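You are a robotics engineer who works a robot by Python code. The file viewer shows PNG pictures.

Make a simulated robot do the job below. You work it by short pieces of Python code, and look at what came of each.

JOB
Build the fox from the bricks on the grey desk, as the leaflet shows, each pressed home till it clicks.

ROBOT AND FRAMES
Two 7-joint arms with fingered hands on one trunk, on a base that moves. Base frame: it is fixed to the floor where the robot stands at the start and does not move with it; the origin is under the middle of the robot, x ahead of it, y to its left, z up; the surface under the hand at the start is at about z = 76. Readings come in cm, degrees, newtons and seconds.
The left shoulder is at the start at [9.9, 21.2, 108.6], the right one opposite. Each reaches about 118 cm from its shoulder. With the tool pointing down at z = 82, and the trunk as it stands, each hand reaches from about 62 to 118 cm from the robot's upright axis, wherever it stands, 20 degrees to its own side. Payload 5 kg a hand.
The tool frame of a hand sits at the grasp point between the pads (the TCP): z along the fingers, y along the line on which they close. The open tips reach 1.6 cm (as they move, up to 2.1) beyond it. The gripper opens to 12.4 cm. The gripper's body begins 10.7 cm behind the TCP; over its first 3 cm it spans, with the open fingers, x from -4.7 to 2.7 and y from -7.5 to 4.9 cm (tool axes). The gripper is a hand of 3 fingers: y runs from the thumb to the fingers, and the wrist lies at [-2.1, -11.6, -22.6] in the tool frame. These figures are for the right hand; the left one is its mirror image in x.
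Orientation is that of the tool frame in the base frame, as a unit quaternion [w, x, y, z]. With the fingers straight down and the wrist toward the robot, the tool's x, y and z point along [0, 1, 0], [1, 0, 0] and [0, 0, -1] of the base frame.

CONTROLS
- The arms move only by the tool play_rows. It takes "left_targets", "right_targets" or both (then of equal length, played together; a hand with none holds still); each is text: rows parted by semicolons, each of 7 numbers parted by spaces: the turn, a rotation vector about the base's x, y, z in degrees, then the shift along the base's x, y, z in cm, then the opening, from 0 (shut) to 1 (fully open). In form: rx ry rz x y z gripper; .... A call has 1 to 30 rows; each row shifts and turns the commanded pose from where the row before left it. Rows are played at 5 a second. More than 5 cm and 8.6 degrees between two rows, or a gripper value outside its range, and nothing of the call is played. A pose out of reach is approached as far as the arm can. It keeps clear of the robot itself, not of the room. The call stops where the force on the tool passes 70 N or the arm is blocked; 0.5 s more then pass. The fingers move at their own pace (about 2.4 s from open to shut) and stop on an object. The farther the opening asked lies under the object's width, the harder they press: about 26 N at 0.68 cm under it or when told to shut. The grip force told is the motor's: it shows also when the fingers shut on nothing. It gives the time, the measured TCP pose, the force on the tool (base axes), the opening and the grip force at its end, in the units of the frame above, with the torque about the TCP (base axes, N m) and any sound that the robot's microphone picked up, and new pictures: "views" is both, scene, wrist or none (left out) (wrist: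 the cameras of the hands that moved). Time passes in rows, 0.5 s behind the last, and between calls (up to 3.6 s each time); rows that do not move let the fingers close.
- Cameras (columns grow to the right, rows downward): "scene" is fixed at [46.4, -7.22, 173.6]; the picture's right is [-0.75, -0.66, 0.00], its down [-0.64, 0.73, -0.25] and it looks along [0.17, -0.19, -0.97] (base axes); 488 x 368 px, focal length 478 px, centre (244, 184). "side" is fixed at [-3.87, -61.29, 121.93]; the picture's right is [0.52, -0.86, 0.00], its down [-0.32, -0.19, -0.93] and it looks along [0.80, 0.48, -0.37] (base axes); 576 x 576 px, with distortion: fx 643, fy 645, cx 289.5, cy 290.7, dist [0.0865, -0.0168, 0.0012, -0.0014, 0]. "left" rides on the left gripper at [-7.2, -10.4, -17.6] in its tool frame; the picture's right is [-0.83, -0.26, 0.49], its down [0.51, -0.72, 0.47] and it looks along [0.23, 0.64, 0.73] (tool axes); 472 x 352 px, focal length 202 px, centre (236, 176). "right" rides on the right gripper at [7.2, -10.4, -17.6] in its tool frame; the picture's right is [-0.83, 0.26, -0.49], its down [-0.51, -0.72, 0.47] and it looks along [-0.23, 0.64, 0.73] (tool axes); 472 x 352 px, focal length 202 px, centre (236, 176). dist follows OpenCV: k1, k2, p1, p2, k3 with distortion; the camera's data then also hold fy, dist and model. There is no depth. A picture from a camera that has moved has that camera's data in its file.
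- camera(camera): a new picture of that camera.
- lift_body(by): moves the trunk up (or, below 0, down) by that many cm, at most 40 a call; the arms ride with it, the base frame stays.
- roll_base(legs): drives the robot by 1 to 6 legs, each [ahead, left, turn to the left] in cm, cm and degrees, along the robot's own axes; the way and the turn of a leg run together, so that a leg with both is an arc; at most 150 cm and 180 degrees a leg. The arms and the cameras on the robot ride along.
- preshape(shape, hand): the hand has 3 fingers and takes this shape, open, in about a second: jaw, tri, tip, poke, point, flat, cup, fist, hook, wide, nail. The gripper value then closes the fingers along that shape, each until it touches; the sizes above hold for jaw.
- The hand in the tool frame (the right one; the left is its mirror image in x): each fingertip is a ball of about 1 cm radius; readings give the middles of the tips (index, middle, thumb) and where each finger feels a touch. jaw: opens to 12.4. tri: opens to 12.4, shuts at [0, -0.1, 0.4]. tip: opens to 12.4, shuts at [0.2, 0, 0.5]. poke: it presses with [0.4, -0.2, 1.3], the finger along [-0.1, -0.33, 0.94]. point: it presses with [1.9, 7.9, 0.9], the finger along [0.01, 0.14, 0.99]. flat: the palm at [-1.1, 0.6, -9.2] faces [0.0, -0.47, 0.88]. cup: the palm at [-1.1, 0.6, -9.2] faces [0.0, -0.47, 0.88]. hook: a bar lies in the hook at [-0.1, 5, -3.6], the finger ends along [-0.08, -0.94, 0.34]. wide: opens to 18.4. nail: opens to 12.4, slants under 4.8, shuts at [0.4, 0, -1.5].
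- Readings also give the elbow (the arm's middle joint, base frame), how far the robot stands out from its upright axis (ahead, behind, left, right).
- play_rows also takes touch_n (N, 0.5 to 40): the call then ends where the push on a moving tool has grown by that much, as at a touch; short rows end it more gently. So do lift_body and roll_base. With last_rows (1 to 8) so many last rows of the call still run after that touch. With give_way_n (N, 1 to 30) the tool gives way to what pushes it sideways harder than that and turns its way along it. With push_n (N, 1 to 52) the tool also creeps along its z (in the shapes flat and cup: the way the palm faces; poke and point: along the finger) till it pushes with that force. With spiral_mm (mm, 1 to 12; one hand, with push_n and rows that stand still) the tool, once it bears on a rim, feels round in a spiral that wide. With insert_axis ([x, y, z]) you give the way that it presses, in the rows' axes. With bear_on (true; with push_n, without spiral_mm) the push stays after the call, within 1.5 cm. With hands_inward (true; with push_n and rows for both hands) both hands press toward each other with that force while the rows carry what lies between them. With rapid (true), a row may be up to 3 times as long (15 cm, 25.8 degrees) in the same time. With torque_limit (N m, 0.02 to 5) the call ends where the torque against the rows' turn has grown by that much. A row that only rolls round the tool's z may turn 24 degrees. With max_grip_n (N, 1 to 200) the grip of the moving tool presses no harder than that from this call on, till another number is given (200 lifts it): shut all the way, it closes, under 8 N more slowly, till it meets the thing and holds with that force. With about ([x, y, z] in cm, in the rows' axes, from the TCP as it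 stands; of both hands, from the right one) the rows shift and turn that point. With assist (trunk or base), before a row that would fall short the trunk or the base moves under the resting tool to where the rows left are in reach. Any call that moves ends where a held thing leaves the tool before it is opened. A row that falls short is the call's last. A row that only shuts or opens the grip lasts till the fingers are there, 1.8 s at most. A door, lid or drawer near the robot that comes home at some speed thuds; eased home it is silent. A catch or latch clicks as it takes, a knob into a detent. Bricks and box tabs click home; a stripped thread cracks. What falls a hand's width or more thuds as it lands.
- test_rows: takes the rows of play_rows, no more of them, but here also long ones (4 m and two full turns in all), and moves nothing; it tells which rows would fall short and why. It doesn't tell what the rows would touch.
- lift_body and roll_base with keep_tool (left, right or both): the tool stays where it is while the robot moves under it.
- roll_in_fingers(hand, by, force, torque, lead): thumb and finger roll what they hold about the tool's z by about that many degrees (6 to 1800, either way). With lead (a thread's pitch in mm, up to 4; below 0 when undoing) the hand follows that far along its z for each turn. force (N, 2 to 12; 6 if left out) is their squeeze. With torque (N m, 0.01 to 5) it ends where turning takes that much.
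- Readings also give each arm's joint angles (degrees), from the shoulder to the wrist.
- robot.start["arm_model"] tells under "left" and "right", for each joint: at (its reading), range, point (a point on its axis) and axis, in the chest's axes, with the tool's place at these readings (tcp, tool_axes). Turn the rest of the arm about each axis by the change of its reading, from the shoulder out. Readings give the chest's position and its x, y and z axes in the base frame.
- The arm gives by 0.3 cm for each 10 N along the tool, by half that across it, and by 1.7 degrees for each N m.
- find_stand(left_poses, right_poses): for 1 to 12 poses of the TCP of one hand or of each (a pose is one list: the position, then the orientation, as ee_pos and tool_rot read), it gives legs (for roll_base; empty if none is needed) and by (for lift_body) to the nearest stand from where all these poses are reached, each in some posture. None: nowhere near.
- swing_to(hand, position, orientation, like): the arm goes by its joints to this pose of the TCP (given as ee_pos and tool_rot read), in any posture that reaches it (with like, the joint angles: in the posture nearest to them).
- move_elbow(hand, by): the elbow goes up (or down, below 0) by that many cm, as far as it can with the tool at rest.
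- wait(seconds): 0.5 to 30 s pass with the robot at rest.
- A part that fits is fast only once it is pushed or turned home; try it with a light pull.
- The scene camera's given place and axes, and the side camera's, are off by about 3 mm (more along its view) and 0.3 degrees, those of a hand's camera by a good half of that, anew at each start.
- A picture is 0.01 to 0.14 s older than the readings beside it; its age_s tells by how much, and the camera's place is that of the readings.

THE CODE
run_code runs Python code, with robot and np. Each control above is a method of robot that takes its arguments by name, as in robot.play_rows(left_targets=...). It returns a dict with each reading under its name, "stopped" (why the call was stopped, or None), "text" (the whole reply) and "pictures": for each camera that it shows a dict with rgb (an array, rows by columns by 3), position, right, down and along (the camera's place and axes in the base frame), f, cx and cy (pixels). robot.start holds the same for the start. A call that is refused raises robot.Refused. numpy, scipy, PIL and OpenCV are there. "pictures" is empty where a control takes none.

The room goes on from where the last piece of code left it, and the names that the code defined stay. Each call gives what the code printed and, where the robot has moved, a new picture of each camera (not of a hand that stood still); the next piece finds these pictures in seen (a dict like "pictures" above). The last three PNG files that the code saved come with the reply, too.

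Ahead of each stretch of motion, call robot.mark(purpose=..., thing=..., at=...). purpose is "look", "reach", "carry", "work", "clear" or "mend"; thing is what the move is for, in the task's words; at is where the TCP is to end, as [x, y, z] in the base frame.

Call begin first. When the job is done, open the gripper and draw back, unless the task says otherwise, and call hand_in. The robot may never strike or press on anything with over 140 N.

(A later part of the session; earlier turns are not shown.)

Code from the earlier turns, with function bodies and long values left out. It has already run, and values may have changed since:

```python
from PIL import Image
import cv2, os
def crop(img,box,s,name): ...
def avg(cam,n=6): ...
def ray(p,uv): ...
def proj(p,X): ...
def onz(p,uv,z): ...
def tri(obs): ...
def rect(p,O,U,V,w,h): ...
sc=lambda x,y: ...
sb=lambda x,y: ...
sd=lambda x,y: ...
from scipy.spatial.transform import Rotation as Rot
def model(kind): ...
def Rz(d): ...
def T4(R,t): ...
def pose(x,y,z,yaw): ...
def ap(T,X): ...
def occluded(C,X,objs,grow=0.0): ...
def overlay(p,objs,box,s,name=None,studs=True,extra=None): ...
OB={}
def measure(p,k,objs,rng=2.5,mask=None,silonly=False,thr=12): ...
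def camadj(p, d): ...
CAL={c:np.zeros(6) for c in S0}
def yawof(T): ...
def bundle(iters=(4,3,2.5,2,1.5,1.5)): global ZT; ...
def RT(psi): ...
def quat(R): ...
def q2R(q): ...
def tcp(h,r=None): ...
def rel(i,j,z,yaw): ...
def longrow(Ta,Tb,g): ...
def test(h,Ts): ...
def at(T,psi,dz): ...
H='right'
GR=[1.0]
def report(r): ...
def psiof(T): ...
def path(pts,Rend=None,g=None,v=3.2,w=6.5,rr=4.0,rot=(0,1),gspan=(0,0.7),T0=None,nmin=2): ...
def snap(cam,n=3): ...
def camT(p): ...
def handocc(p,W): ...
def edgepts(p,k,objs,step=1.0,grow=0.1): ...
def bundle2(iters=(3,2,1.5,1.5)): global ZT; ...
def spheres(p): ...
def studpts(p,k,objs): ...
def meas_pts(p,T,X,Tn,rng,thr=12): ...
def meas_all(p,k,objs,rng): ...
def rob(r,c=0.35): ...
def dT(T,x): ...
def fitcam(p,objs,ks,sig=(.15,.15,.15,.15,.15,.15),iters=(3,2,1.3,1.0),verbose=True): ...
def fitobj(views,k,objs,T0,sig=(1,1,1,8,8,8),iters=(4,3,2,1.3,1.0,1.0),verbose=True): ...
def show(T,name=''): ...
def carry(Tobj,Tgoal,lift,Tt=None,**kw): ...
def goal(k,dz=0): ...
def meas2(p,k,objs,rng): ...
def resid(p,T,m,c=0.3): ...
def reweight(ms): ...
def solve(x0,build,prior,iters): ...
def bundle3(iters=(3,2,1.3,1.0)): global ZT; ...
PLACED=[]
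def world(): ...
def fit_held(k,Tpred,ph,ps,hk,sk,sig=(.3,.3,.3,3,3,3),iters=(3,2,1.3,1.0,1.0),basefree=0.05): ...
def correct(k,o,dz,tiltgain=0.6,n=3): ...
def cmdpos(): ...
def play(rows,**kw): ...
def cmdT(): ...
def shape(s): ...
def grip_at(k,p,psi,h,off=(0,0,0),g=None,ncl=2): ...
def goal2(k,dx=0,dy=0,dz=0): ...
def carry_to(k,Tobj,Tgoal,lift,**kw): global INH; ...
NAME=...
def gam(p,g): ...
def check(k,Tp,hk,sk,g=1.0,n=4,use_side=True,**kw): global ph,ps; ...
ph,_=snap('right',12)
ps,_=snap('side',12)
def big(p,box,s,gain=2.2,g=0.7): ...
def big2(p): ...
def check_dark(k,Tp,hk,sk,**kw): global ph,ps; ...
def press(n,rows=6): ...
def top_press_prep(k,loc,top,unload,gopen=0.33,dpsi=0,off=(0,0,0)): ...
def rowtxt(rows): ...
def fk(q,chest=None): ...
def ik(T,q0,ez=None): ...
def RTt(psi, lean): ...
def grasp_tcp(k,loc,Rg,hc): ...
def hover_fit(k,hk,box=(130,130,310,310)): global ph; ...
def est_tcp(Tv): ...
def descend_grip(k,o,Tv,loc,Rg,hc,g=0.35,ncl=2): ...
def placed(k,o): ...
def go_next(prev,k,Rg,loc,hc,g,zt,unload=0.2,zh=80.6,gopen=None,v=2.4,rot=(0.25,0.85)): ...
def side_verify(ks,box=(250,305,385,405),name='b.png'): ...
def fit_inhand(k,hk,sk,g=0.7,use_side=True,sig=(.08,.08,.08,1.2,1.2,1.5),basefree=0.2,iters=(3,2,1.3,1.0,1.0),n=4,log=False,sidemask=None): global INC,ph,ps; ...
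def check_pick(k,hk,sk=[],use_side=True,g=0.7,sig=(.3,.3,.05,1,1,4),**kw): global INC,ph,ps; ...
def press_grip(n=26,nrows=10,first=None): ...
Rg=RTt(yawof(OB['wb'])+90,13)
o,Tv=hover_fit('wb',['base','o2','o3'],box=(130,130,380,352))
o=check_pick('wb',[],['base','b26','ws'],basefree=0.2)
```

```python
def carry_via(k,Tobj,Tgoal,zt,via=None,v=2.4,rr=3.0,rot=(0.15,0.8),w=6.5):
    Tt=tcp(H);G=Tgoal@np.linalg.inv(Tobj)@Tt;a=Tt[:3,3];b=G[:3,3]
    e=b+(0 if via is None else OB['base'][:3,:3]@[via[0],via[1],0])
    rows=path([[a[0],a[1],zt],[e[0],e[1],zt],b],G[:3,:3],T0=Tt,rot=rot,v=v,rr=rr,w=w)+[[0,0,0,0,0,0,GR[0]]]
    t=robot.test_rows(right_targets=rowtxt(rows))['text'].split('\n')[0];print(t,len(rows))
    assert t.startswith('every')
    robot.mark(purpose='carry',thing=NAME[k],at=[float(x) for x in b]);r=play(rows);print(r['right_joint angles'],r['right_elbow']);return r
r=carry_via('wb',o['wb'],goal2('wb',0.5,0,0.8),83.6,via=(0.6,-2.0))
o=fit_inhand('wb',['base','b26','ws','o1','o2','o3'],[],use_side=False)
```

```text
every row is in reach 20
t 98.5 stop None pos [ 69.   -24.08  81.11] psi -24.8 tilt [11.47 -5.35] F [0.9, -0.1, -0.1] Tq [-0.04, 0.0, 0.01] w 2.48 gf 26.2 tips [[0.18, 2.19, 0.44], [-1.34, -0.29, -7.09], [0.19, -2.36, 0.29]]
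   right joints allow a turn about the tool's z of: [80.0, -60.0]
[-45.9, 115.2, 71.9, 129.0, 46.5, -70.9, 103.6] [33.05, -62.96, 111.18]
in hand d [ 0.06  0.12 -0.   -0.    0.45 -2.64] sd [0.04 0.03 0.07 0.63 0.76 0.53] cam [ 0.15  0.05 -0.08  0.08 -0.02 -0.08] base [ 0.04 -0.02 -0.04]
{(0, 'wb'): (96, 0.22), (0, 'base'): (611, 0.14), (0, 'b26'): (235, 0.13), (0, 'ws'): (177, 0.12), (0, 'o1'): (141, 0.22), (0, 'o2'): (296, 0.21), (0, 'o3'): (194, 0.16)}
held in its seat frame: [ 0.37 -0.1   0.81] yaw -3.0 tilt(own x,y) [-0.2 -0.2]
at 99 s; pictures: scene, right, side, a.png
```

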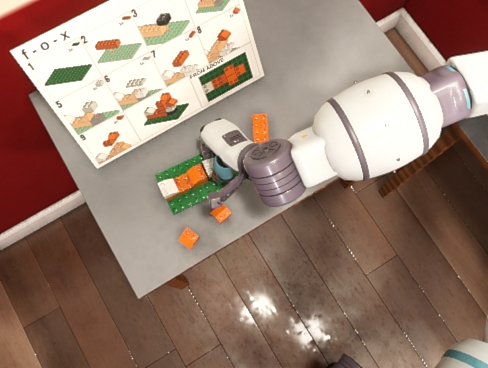

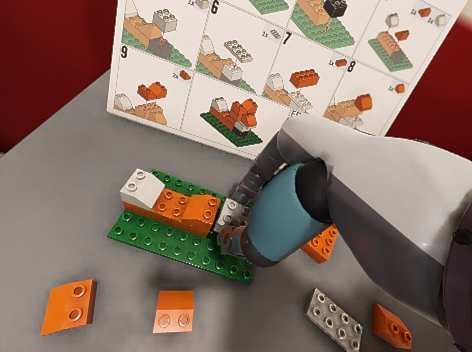

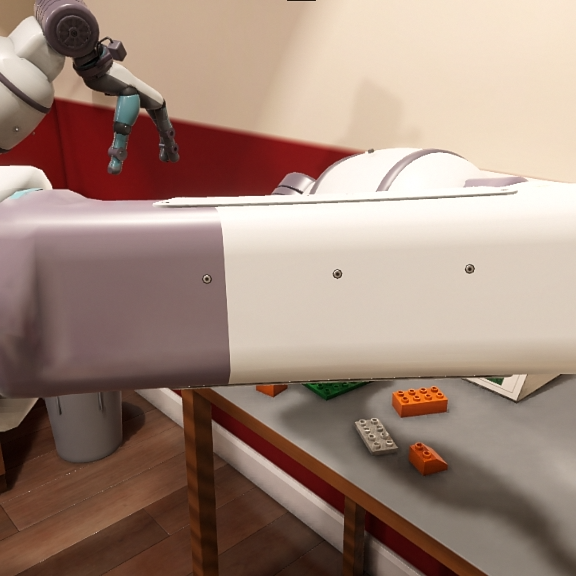

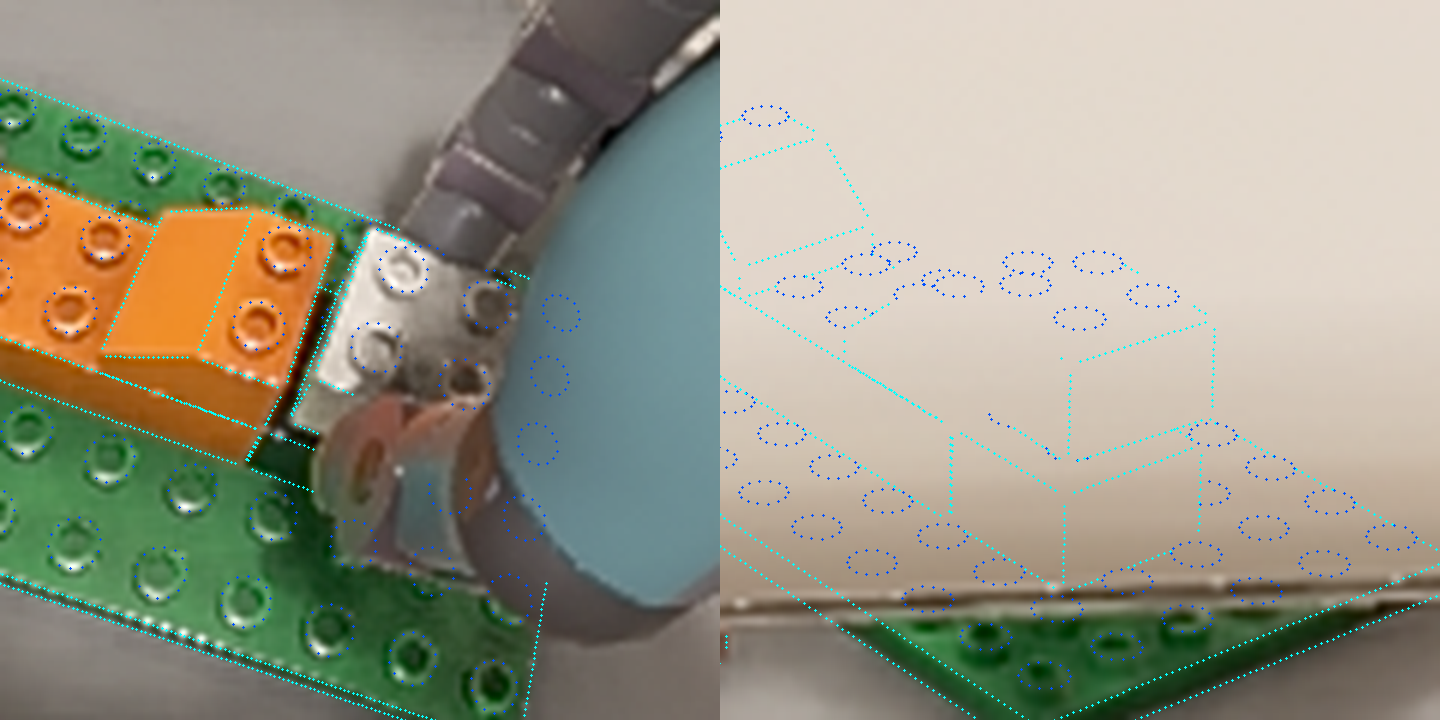

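```python
o2_=dict(o);o2_['wb']=o['wb'].copy();o2_['wb'][:3,3]-=goal('wb')[:3,0]*0.02
rows=correct('wb',o2_,0.45,tiltgain=0.3)
robot.mark(purpose='work',thing=NAME['wb'],at=[float(v) for v in goal('wb')[:3,3]+[0,0,1.7]])
r=play(rows)
o=fit_inhand('wb',['base','b26','ws','o1','o2','o3'],[],use_side=False)
```

```text
correction [ 0.02 -0.08  3.  ] [ 0.24  0.28 -0.36]
t 99.4 stop None pos [ 69.17 -23.83  80.83] psi -21.6 tilt [11.95 -4.92] F [-0.2, 0.6, -0.4] Tq [-0.01, -0.02, -0.01] w 2.48 gf 26.5 tips [[0.18, 2.19, 0.44], [-1.34, -0.29, -7.09], [0.19, -2.36, 0.29]]
   right joints allow a turn about the tool's z of: [90.0, -50.0]
in hand d [-0.01 -0.02  0.02 -0.22  0.36  0.31] sd [0.04 0.03 0.07 0.81 0.75 0.57] cam [ 0.03 -0.04 -0.01  0.05  0.04 -0.07] base [-0.01 -0.01  0.01]
{(0, 'wb'): (78, 0.14), (0, 'base'): (617, 0.13), (0, 'b26'): (236, 0.21), (0, 'ws'): (165, 0.1), (0, 'o1'): (142, 0.18), (0, 'o2'): (286, 0.2), (0, 'o3'): (193, 0.2)}
held in its seat frame: [-0.    0.07  0.55] yaw 0.5 tilt(own x,y) [-0.4 -0.5]
at 99 s; pictures: scene, right, side, a.png
```

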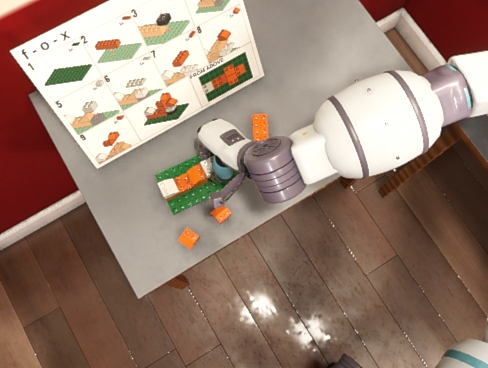

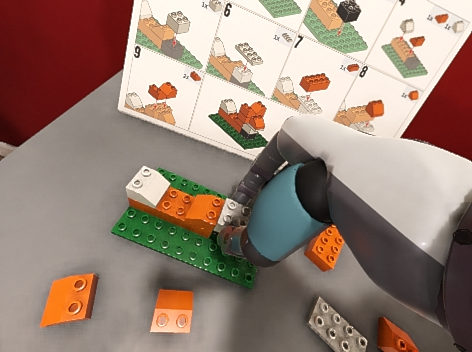

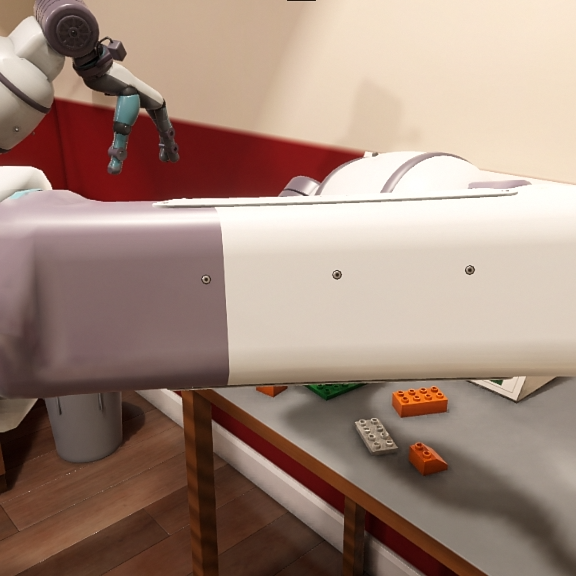

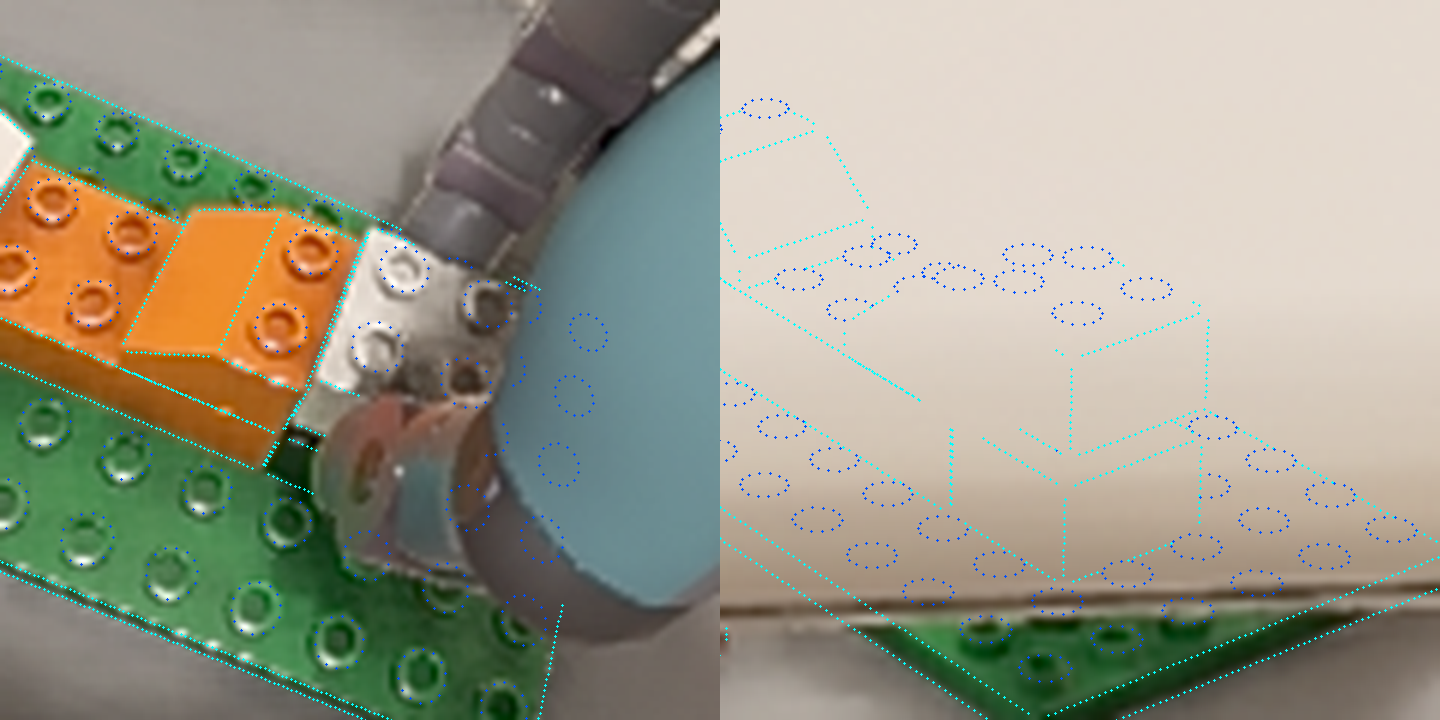

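```python
d=goal('wb')[:3,:3]@[0.0,-0.06,0]
r=press_grip(first=[0,0,-0.3,d[0],d[1],-0.1,0])
o=fit_inhand('wb',['base','b26','ws','o1','o2','o3'],[],use_side=False,sig=(.12,.12,.12,2,2,2))
```

```text
t 102.4 stop stopped in row 11 (right hand): the force on the tool changed by as much as was asked; the commanded pose now lies on the row's line, as far along as the tool got pos [ 69.47 -23.7   80.23] psi -21.5 tilt [12.   -5.59] F [1.0, 1.3, 4.7] Tq [0.0, 0.06, -0.04] w 2.53 gf 25.9 tips [[0.18, 2.19, 0.44], [-1.34, -0.29, -7.09], [0.07, -2.36, 0.3]]
   right joints allow a turn about the tool's z of: [90.0, -50.0]
   heard: click
   stopped in row 11 (right hand): the force on the tool changed by as much as was asked; the commanded pose now lies on the row's line, as far along as the tool got
[[0.17, 1.65, 0.48], None, [0.17, -1.6, 0.22]] cmd [ 69.21 -23.82  79.96]
in hand d [-0.02 -0.07  0.03  0.11  0.4   0.42] sd [0.06 0.05 0.1  1.11 0.95 0.66] cam [ 0.02  0.08 -0.01  0.03 -0.03 -0.02] base [ 0.1  -0.06  0.74]
{(0, 'wb'): (70, 0.13), (0, 'base'): (629, 0.13), (0, 'b26'): (234, 0.2), (0, 'ws'): (172, 0.11), (0, 'o1'): (139, 0.14), (0, 'o2'): (290, 0.19), (0, 'o3'): (204, 0.22)}
held in its seat frame: [-0.02  0.01 -0.01] yaw 0.2 tilt(own x,y) [-0.2 -0.1]
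at 102 s; pictures: scene, right, side, a.png
```

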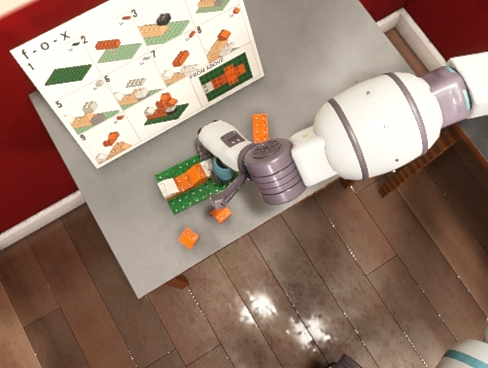

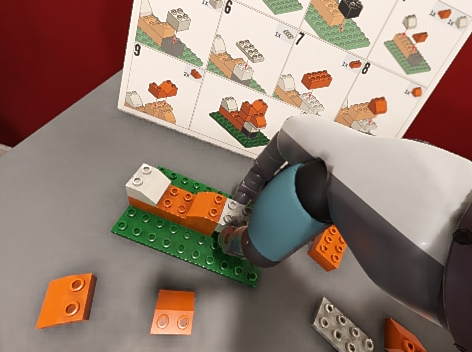

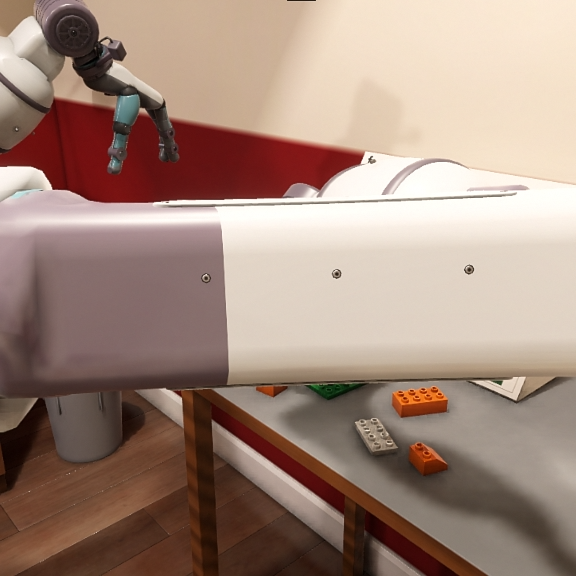

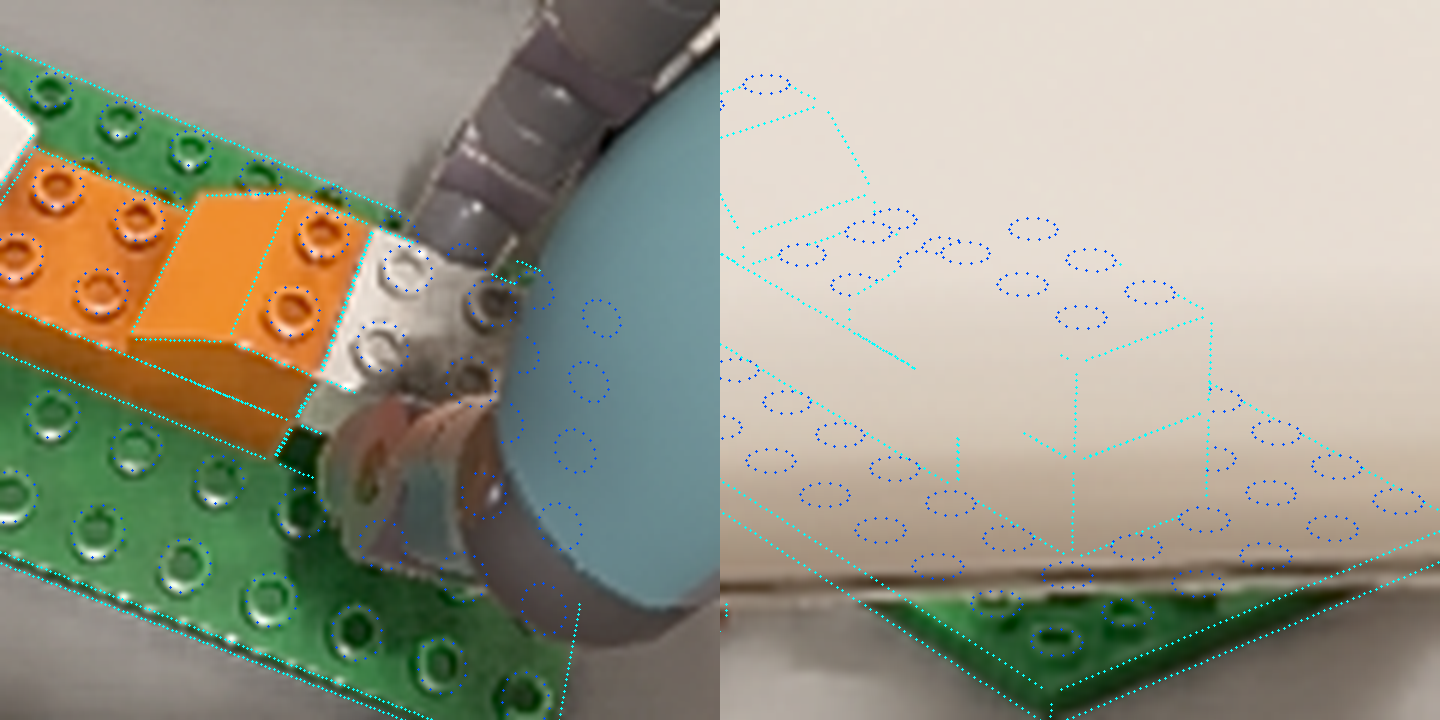

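```python
placed('wb',o)
T0=cmdT();robot.mark(purpose='clear',thing=NAME['wb'],at=[float(T0[0,3]),float(T0[1,3]),83.5])
rows=[[0,0,0,0,0,0.2,0],[0,0,0,0,0,0,0.34]]
T1=T0.copy();T1[2,3]+=0.2;GR[0]=0.34
rows+=path([[T0[0,3],T0[1,3],83.5]],RTt(-24,9),g=0.55,gspan=(0,1),T0=T1,v=1.6,rot=(0.4,1))
r=play(rows)
c=OB['wp'][:3,3];psi=yawof(OB['wp'])+90
robot.mark(purpose='reach',thing=NAME['wp'],at=[float(c[0]),float(c[1]),77.0])
shape('nail')
T0=cmdT()
rows=path([[c[0],c[1],84],[c[0],c[1],79.5]],RT(psi),g=0.34,gspan=(0,0.7),T0=T0,v=2.2,rr=3,rot=(0,0.8))+[[0,0,0,0,0,0,0.34]]
print(robot.test_rows(right_targets=rowtxt(rows))['text'].split('\n')[0])
r=play(rows);print(r['right_joint angles'],r['right_elbow'])
o,Tv=hover_fit('wp',['base','b26','wb','o3','b24'],box=(130,130,330,330))
```

```text
t 104.9 stop None pos [ 69.17 -23.81  83.51] psi -23.9 tilt [ 8.29 -3.49] F [-0.1, 0.3, -0.1] Tq [-0.04, 0.01, -0.03] w 6.57 gf 0.0 tips [[0.0, 4.22, 0.48], [-1.3, -0.4, -5.61], [0.05, -4.5, 0.45]]
   right joints allow a turn about the tool's z of: [80.0, -250.0]
t 105.8 stop None pos [ 69.16 -23.8   83.49] psi -23.8 tilt [ 8.4  -3.43] F [0.7, -0.4, 0.1] Tq [-0.02, 0.0, 0.03] w 11.41 gf 0.0 tips [[0.05, 6.9, 0.38], [-1.3, -0.4, -5.61], [0.05, -7.2, 0.23]]
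every row is in reach
t 109.0 stop None pos [ 58.65 -35.38  79.48] psi -44.8 tilt [0.27 0.24] F [0.0, -0.5, -0.1] Tq [-0.01, -0.05, -0.01] w 4.13 gf 0.0 tips [[0.44, 3.09, -1.45], [-1.3, -0.4, -5.61], [0.3, -3.1, -1.59]]
   right joints allow a turn about the tool's z of: [60.0, -270.0]
[-41.6, 106.8, 65.6, 137.0, 48.8, -91.8, 111.4] [26.78, -66.04, 111.15]
camera-derived tcp [ 58.57 -35.19  79.57]
[-0.02 -0.03 -0.09  0.05 -0.03  0.07 -0.1  -0.06 -0.01 -0.12  0.01  0.12] {(0, 'wp'): (161, 0.15), (0, 'base'): (696, 0.15), (0, 'b26'): (111, 0.25), (0, 'wb'): (288, 0.12), (0, 'o3'): (216, 0.13), (0, 'b24'): (246, 0.18)}
vision tcp [ 58.57 -35.25  79.53]
at 109 s; pictures: scene, right, side, a.png
```

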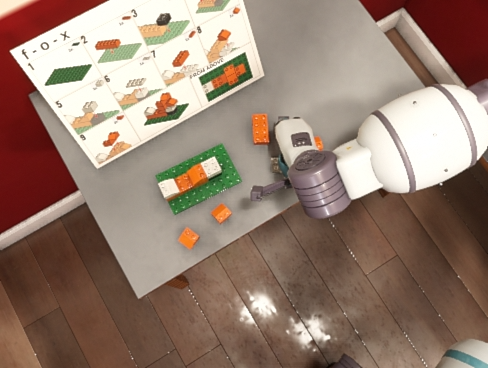

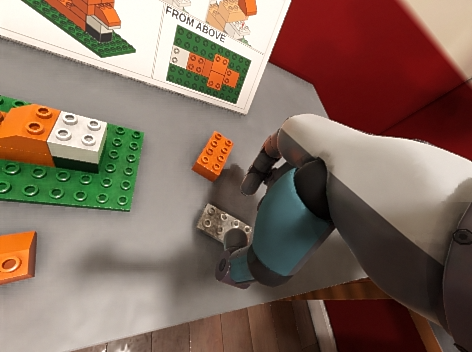

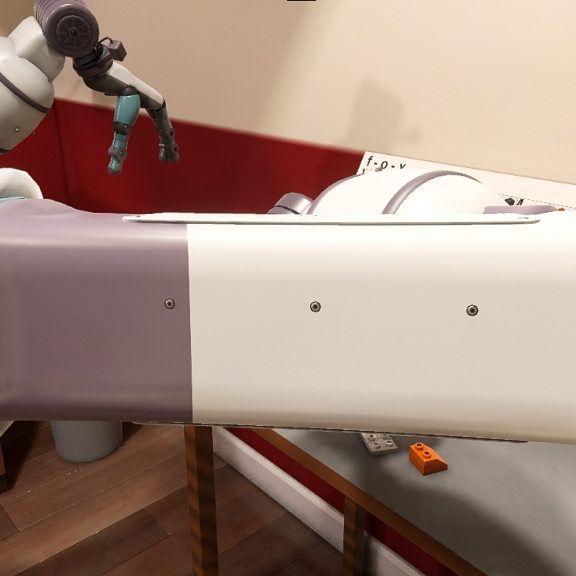

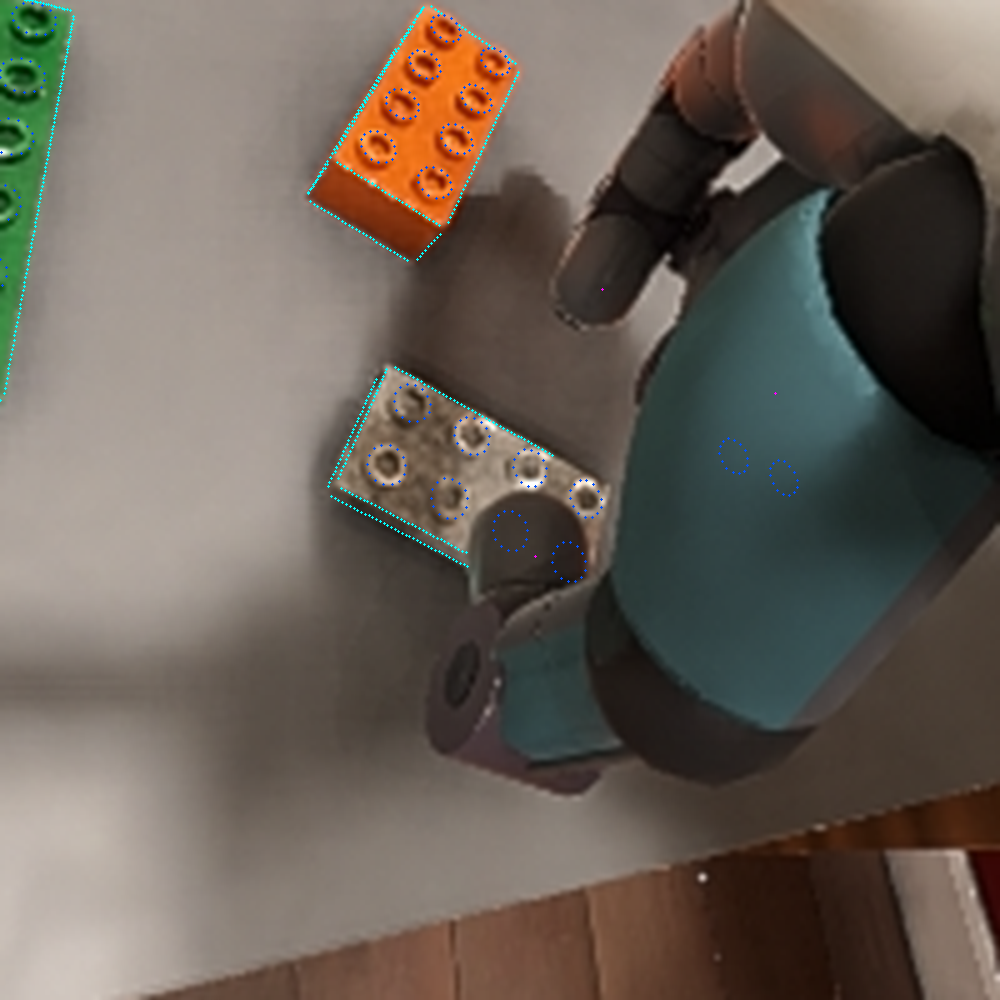

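```python
OB['wp']=o['wp'];OB['base']=o['base']
for a in PLACED:OB[a]=goal(a)
Rg=RT(yawof(OB['wp'])+90)
gp=OB['wp'][:3,3]-Rg@[0.37,0,0];gp[2]=76.3;d=gp-est_tcp(Tv);print(d)
rv=Rot.from_matrix(Rg@tcp(H)[:3,:3].T).as_rotvec(degrees=True)
fz=[0.25,0.35,0.25,0.15];fl=[0.5,0.4,0.1,0]
rows=[[*(rv*fl[i]),d[0]*fl[i],d[1]*fl[i],d[2]*fz[i],0.34] for i in range(4)]
r=play(rows)
r=play([[0,0,0,0,0,0,0.34]]*5,push_n=3);print(r.get('right_touch'),cmdpos())
o,Tv=hover_fit('wp',['base','b26','wb','o3','b24'],box=(130,130,330,330))
```

```text
[-0.34610842 -0.20954704 -3.20650088]
t 110.3 stop None pos [ 58.26 -35.5   76.17] psi -44.8 tilt [-0.26  0.02] F [0.4, -0.6, 0.2] Tq [0.02, 0.01, -0.03] w 4.14 gf 0.0 tips [[0.44, 3.09, -1.45], [-1.3, -0.4, -5.61], [0.3, -3.1, -1.59]]
   right joints allow a turn about the tool's z of: [60.0, -270.0]
t 111.7 stop None pos [ 58.33 -35.48  75.61] psi -44.7 tilt [-0.26  0.02] F [-0.4, 0.0, 0.1] Tq [-0.01, 0.0, 0.02] w 4.14 gf 0.0 tips [[0.44, 3.09, -1.45], [-1.3, -0.4, -5.61], [0.3, -3.1, -1.59]]
   right joints allow a turn about the tool's z of: [60.0, -270.0]
None [ 58.2609044  -35.40970987  75.71646282]
camera-derived tcp [ 58.11 -35.34  75.7 ]
[ 0.   -0.01  0.16 -0.01 -0.04 -0.11 -0.07 -0.13  0.01 -0.   -0.01  0.01] {(0, 'wp'): (161, 0.11), (0, 'base'): (645, 0.15), (0, 'b26'): (114, 0.25), (0, 'wb'): (322, 0.13), (0, 'o3'): (155, 0.12), (0, 'b24'): (268, 0.17)}
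vision tcp [ 58.11 -35.23  75.76]
at 112 s; pictures: scene, right, side, a.png
```

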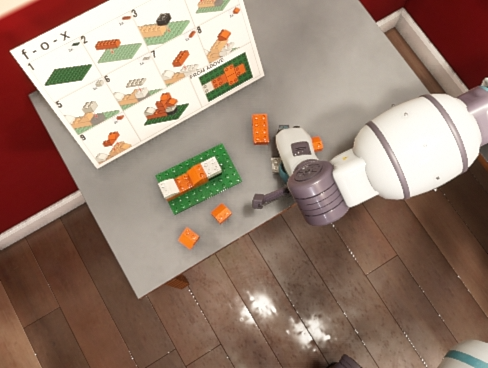

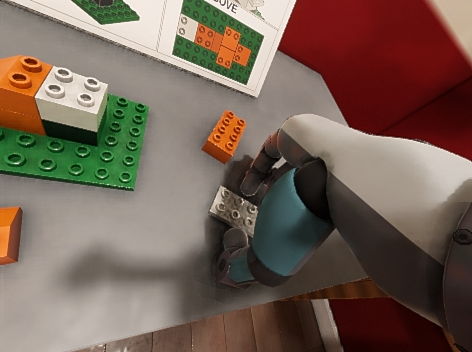

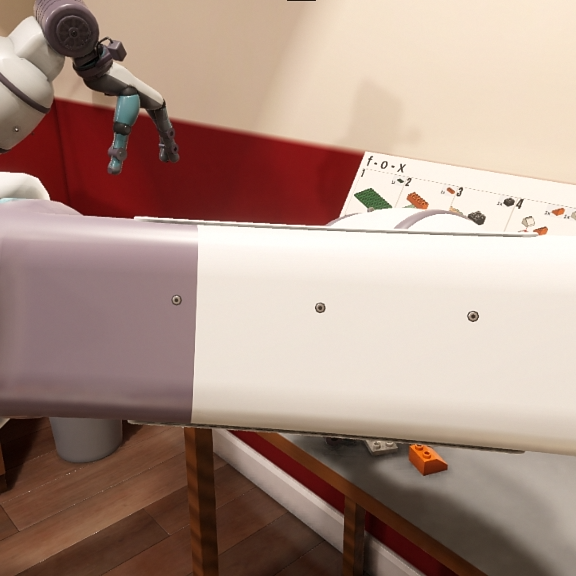

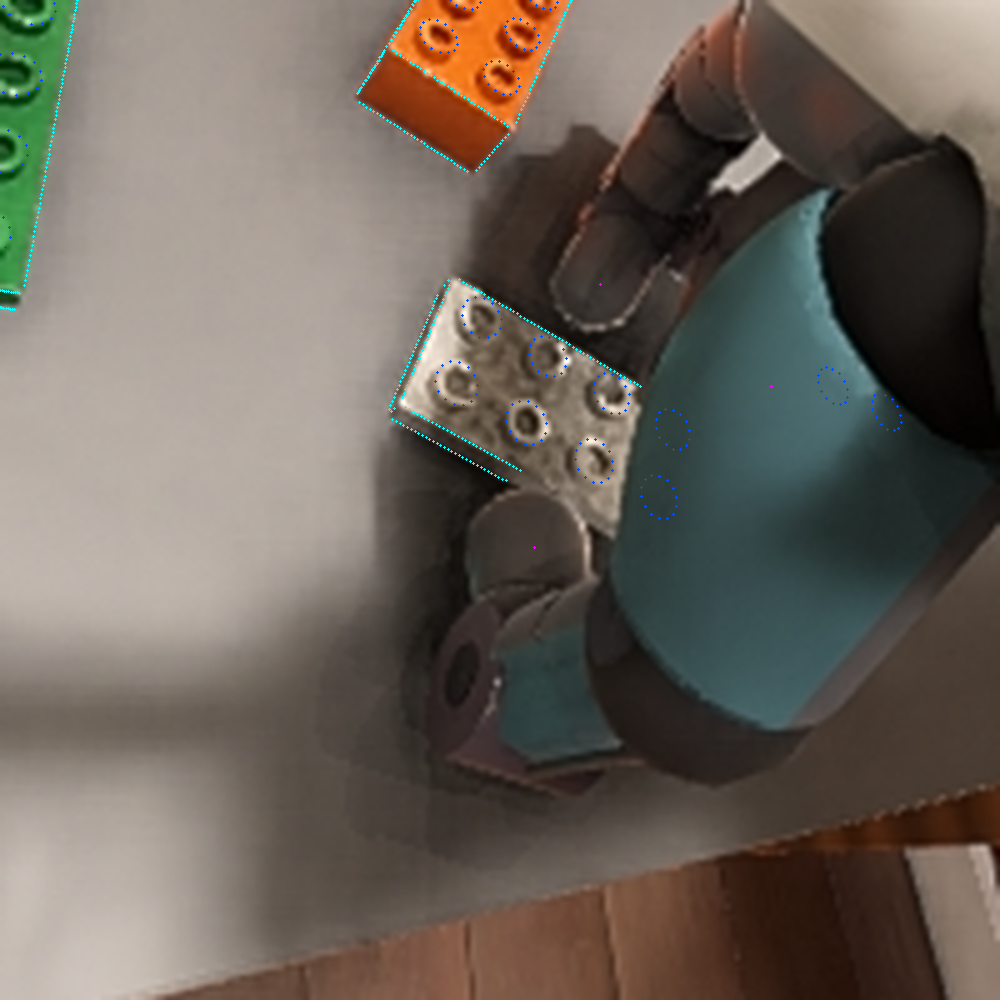

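```python
r=play([[0,0,0,0,0,0,0.34]]*3,push_n=3);print(r.get('right_touch'))
if r['right_contact_force'][2]>1.5 or r.get('right_touch'):
    r=play([[0,0,0,0,0,0,0]]*5,push_n=3,max_grip_n=5);print(r.get('right_touch'),cmdpos())
    o=check_pick('wp',['base','b26','wb','o3','b24'],[],use_side=False,basefree=0.1,sig=(.3,.3,.1,3,2,4))
```

```text
t 112.5 stop None pos [ 58.41 -35.45  75.53] psi -44.8 tilt [-0.17 -0.19] F [0.2, 0.2, 2.4] Tq [-0.02, -0.08, 0.01] w 4.14 gf 0.0 tips [[0.41, 3.13, -1.52], [-1.3, -0.4, -5.61], [0.3, -3.1, -1.59]]
   right joints allow a turn about the tool's z of: [60.0, -270.0]
[[0.93, 2.65, -0.37], None, None]
t 114.5 stop None pos [ 58.29 -35.29  75.49] psi -44.7 tilt [-0.11 -0.04] F [-0.5, 1.0, 2.9] Tq [-0.01, -0.01, 0.05] w 2.52 gf 4.5 tips [[0.48, 2.28, -1.52], [-1.3, -0.45, -6.83], [0.38, -2.52, -1.61]]
   right joints allow a turn about the tool's z of: [60.0, -270.0]
[[0.28, 1.5, -0.78], None, [0.06, -1.71, -0.95]] [ 58.26918804 -35.3970664   75.48031824]
held d [-0.   -0.12  0.01 -4.8   0.9   0.55] sd [0.04 0.07 0.09 1.43 1.49 0.72] cam [ 0.03 -0.13 -0.14 -0.06 -0.1  -0.03] base [ 0.01 -0.01 -0.01]
{(0, 'wp'): (106, 0.21), (0, 'base'): (658, 0.16), (0, 'b26'): (118, 0.38), (0, 'wb'): (318, 0.13), (0, 'o3'): (156, 0.13), (0, 'b24'): (266, 0.23)}
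held in its seat frame: [14.94 -5.73 -4.44] yaw -23.0 tilt(own x,y) [ 2.7 -4. ]
world [ 58.52 -35.38  76.03] yaw -134.4 tilt(own x,y) [ 2.7 -4. ]
moved by [0.09 0.09 0.04] yaw 0.5 tilt(own x,y) [ 2.7 -4. ]
at 115 s; pictures: scene, right, side, a.png
```

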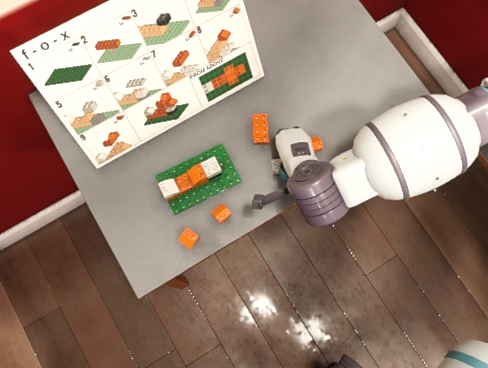

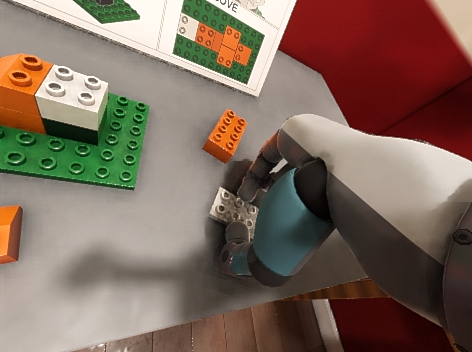

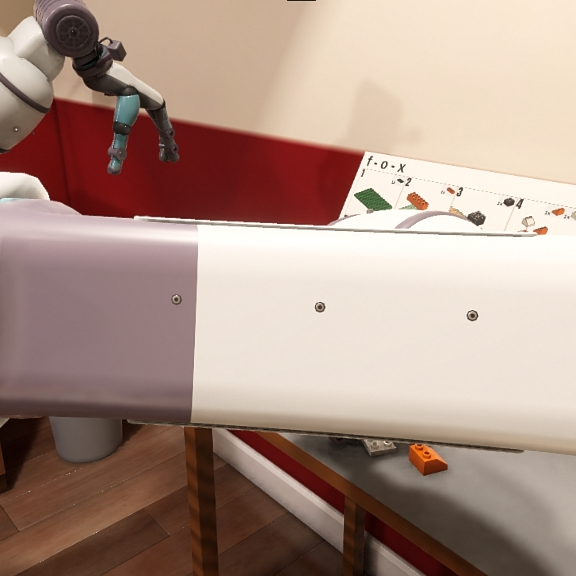

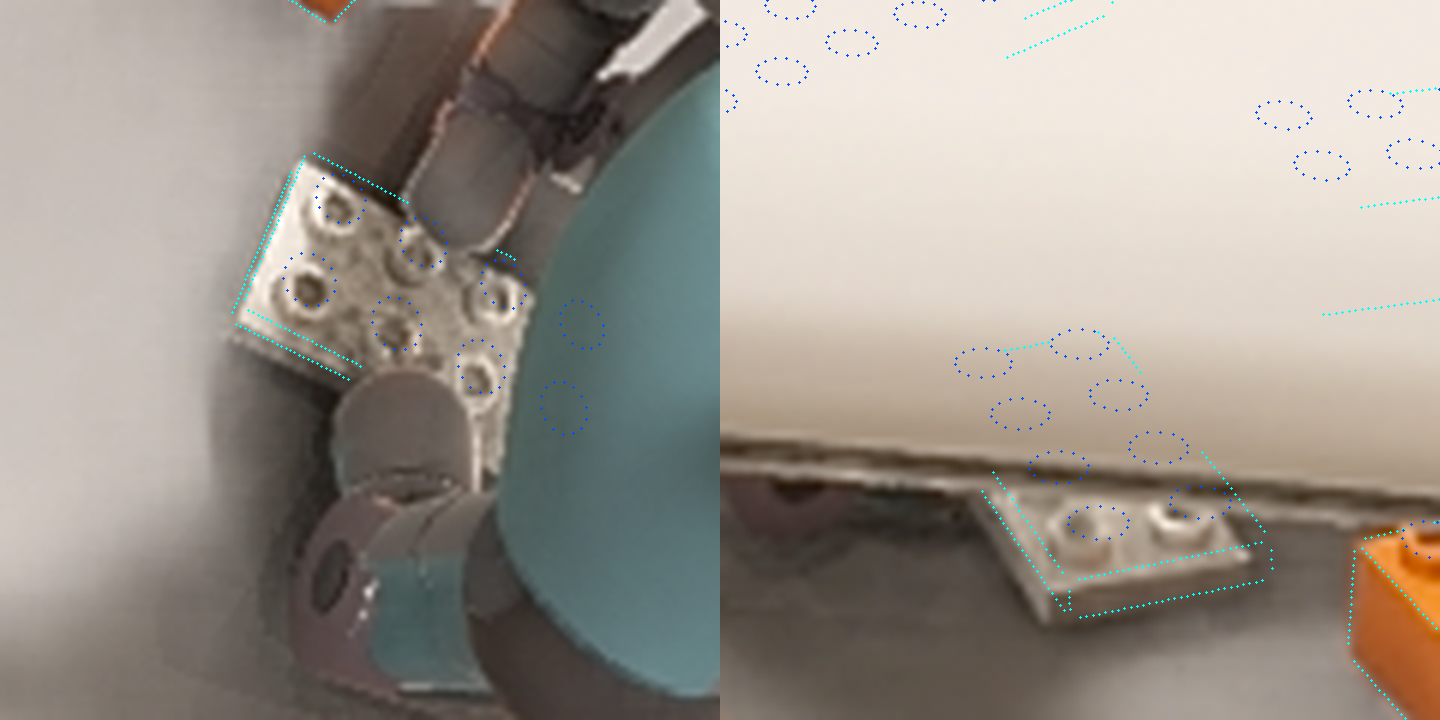

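```python
def score(q,o,k):
    """mean edge strength under the model's edges"""
    X,Tn,sil=edgepts(q,k,o);X2,T2=studpts(q,k,o);X=np.r_[X,X2];Tn=np.r_[Tn,T2];T=o[k]
    uv=proj(q,ap(T,X));t=proj(q,ap(T,X+0.01*Tn))-uv;t/=np.linalg.norm(t,axis=1,keepdims=True);n=np.stack([-t[:,1],t[:,0]],1)
    img=q['rgb'].astype(np.float32);f=lambda u:cv2.remap(img,(u[None,:,0]-.5).astype(np.float32),(u[None,:,1]-.5).astype(np.float32),cv2.INTER_CUBIC)[0]
    return np.sqrt(np.linalg.norm(f(uv+.6*n)-f(uv-.6*n),axis=1)).mean()
def coarse(q,o,k,T0,r=0.4,ry=5,st=0.08):
    best=(-1,None);o=dict(o)
    for yw in np.arange(-ry,ry+.1,2.0):
        for dx in np.arange(-r,r+.01,st):
            for dy in np.arange(-r,r+.01,st):
                o[k]=T0@pose(dx,dy,0,yw);s=score(q,o,k)
                if s>best[0]:best=(s,o[k],(dx,dy,yw))
    print('coarse',np.round(best[2],2),round(best[0],2));return best[1]
q=camadj(ph,CAL['right']+[0.03,-0.13,-0.14,-0.06,-0.1,-0.03])
Tc=coarse(q,world(),'wp',OB['wp'])
o,B=fit_held('wp',Tc,ph,ps,['base','b26','wb','o3','b24'],[],sig=(.2,.2,.06,1.5,1.5,2),iters=(1.3,1.3,1.0),basefree=0.1)
INC=np.linalg.inv(camT(B[0][0]))@o['wp']
Image.fromarray(np.hstack([overlay(B[0][0],o,(170,160,290,280),6),overlay(B[1][0],o,(335,385,425,475),8)])).save('a.png')
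```

```text
coarse [ 0.   -0.24  1.  ] 9.12
held d [-0.01  0.03  0.01  0.06  0.01  0.2 ] sd [0.01 0.03 0.03 0.61 0.6  0.4 ] cam [ 0.03 -0.14 -0.13 -0.08 -0.1  -0.05] base [ 0.   -0.   -0.03]
{(0, 'wp'): (124, 0.11), (0, 'base'): (658, 0.18), (0, 'b26'): (116, 0.4), (0, 'wb'): (327, 0.13), (0, 'o3'): (122, 0.12), (0, 'b24'): (268, 0.23), (1, 'wp'): (108, 0.17)}
held in its seat frame: [14.72 -6.01 -4.47] yaw -22.2 tilt(own x,y) [-0.  0.]
world [ 58.34 -35.07  76.01] yaw -133.7 tilt(own x,y) [-0.  0.]
at 115 s; pictures: a.png
```

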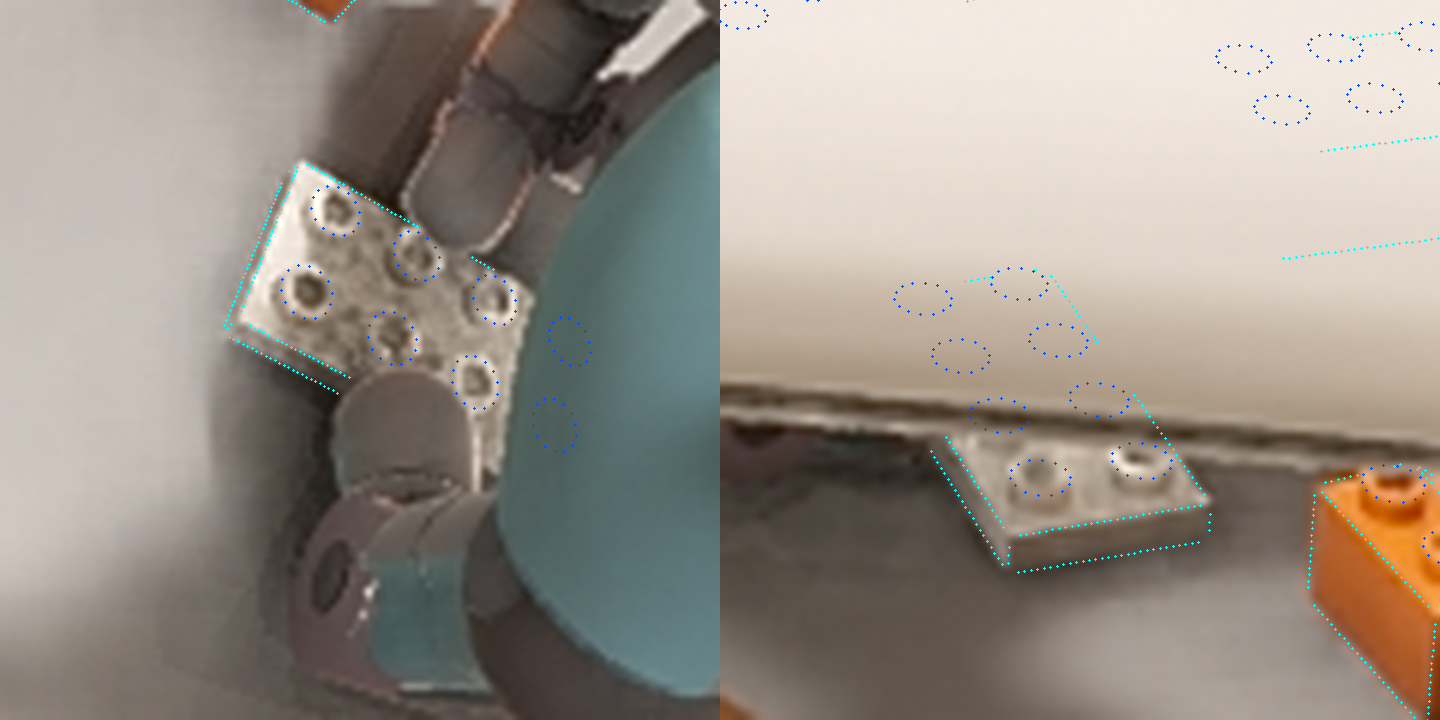

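```python
Tt=tcp(H);G=goal('wp',0.9)@np.linalg.inv(o['wp'])@Tt;a=Tt[:3,3];b=G[:3,3]
pre=[[0,0,0,0,0,0.5,0],[0,0,0,0,0,0.8,0],[0,0,0,0,0,0.8,0]];T1=Tt.copy();T1[2,3]+=2.1
rows=pre+path([[a[0],a[1],82.8],[b[0],b[1],82.8],b],G[:3,:3],T0=T1,rot=(0.15,0.85),v=2.0,rr=3)+[[0,0,0,0,0,0,0]]
print(robot.test_rows(right_targets=rowtxt(rows))['text'].split('\n')[0],len(rows))
robot.mark(purpose='carry',thing=NAME['wp'],at=[float(x) for x in b]);r=play(rows);print(r.get('right_touch'))
o=fit_inhand('wp',['base','b26','ws','o1','o2','o3'],[],use_side=False,sig=(.15,.15,.1,3,3,2))
```

```text
every row is in reach 20
t 118.7 stop None pos [ 69.25 -23.92  80.73] psi -22.7 tilt [-0.03 -0.16] F [-0.3, 0.3, 0.3] Tq [-0.01, 0.02, 0.01] w 2.46 gf 4.9 tips [[0.48, 2.28, -1.52], [-1.35, -0.35, -6.86], [0.38, -2.52, -1.61]]
   right joints allow a turn about the tool's z of: [80.0, -250.0]
[[0.09, 1.5, -0.65], None, [-0.23, -1.7, -0.63]]
in hand d [-0.07  0.05  0.04 -5.91  1.12 -0.45] sd [0.04 0.05 0.08 1.03 1.13 0.57] cam [-0.    0.07 -0.01  0.1   0.02  0.  ] base [-0.03 -0.01 -0.09]
{(0, 'wp'): (146, 0.16), (0, 'base'): (569, 0.17), (0, 'b26'): (240, 0.18), (0, 'ws'): (209, 0.11), (0, 'o1'): (109, 0.25), (0, 'o2'): (319, 0.21), (0, 'o3'): (239, 0.13)}
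held in its seat frame: [ 0.17 -0.18  0.81] yaw -0.6 tilt(own x,y) [ 1.2 -5.9]
at 119 s; pictures: scene, right, side, a.png
```

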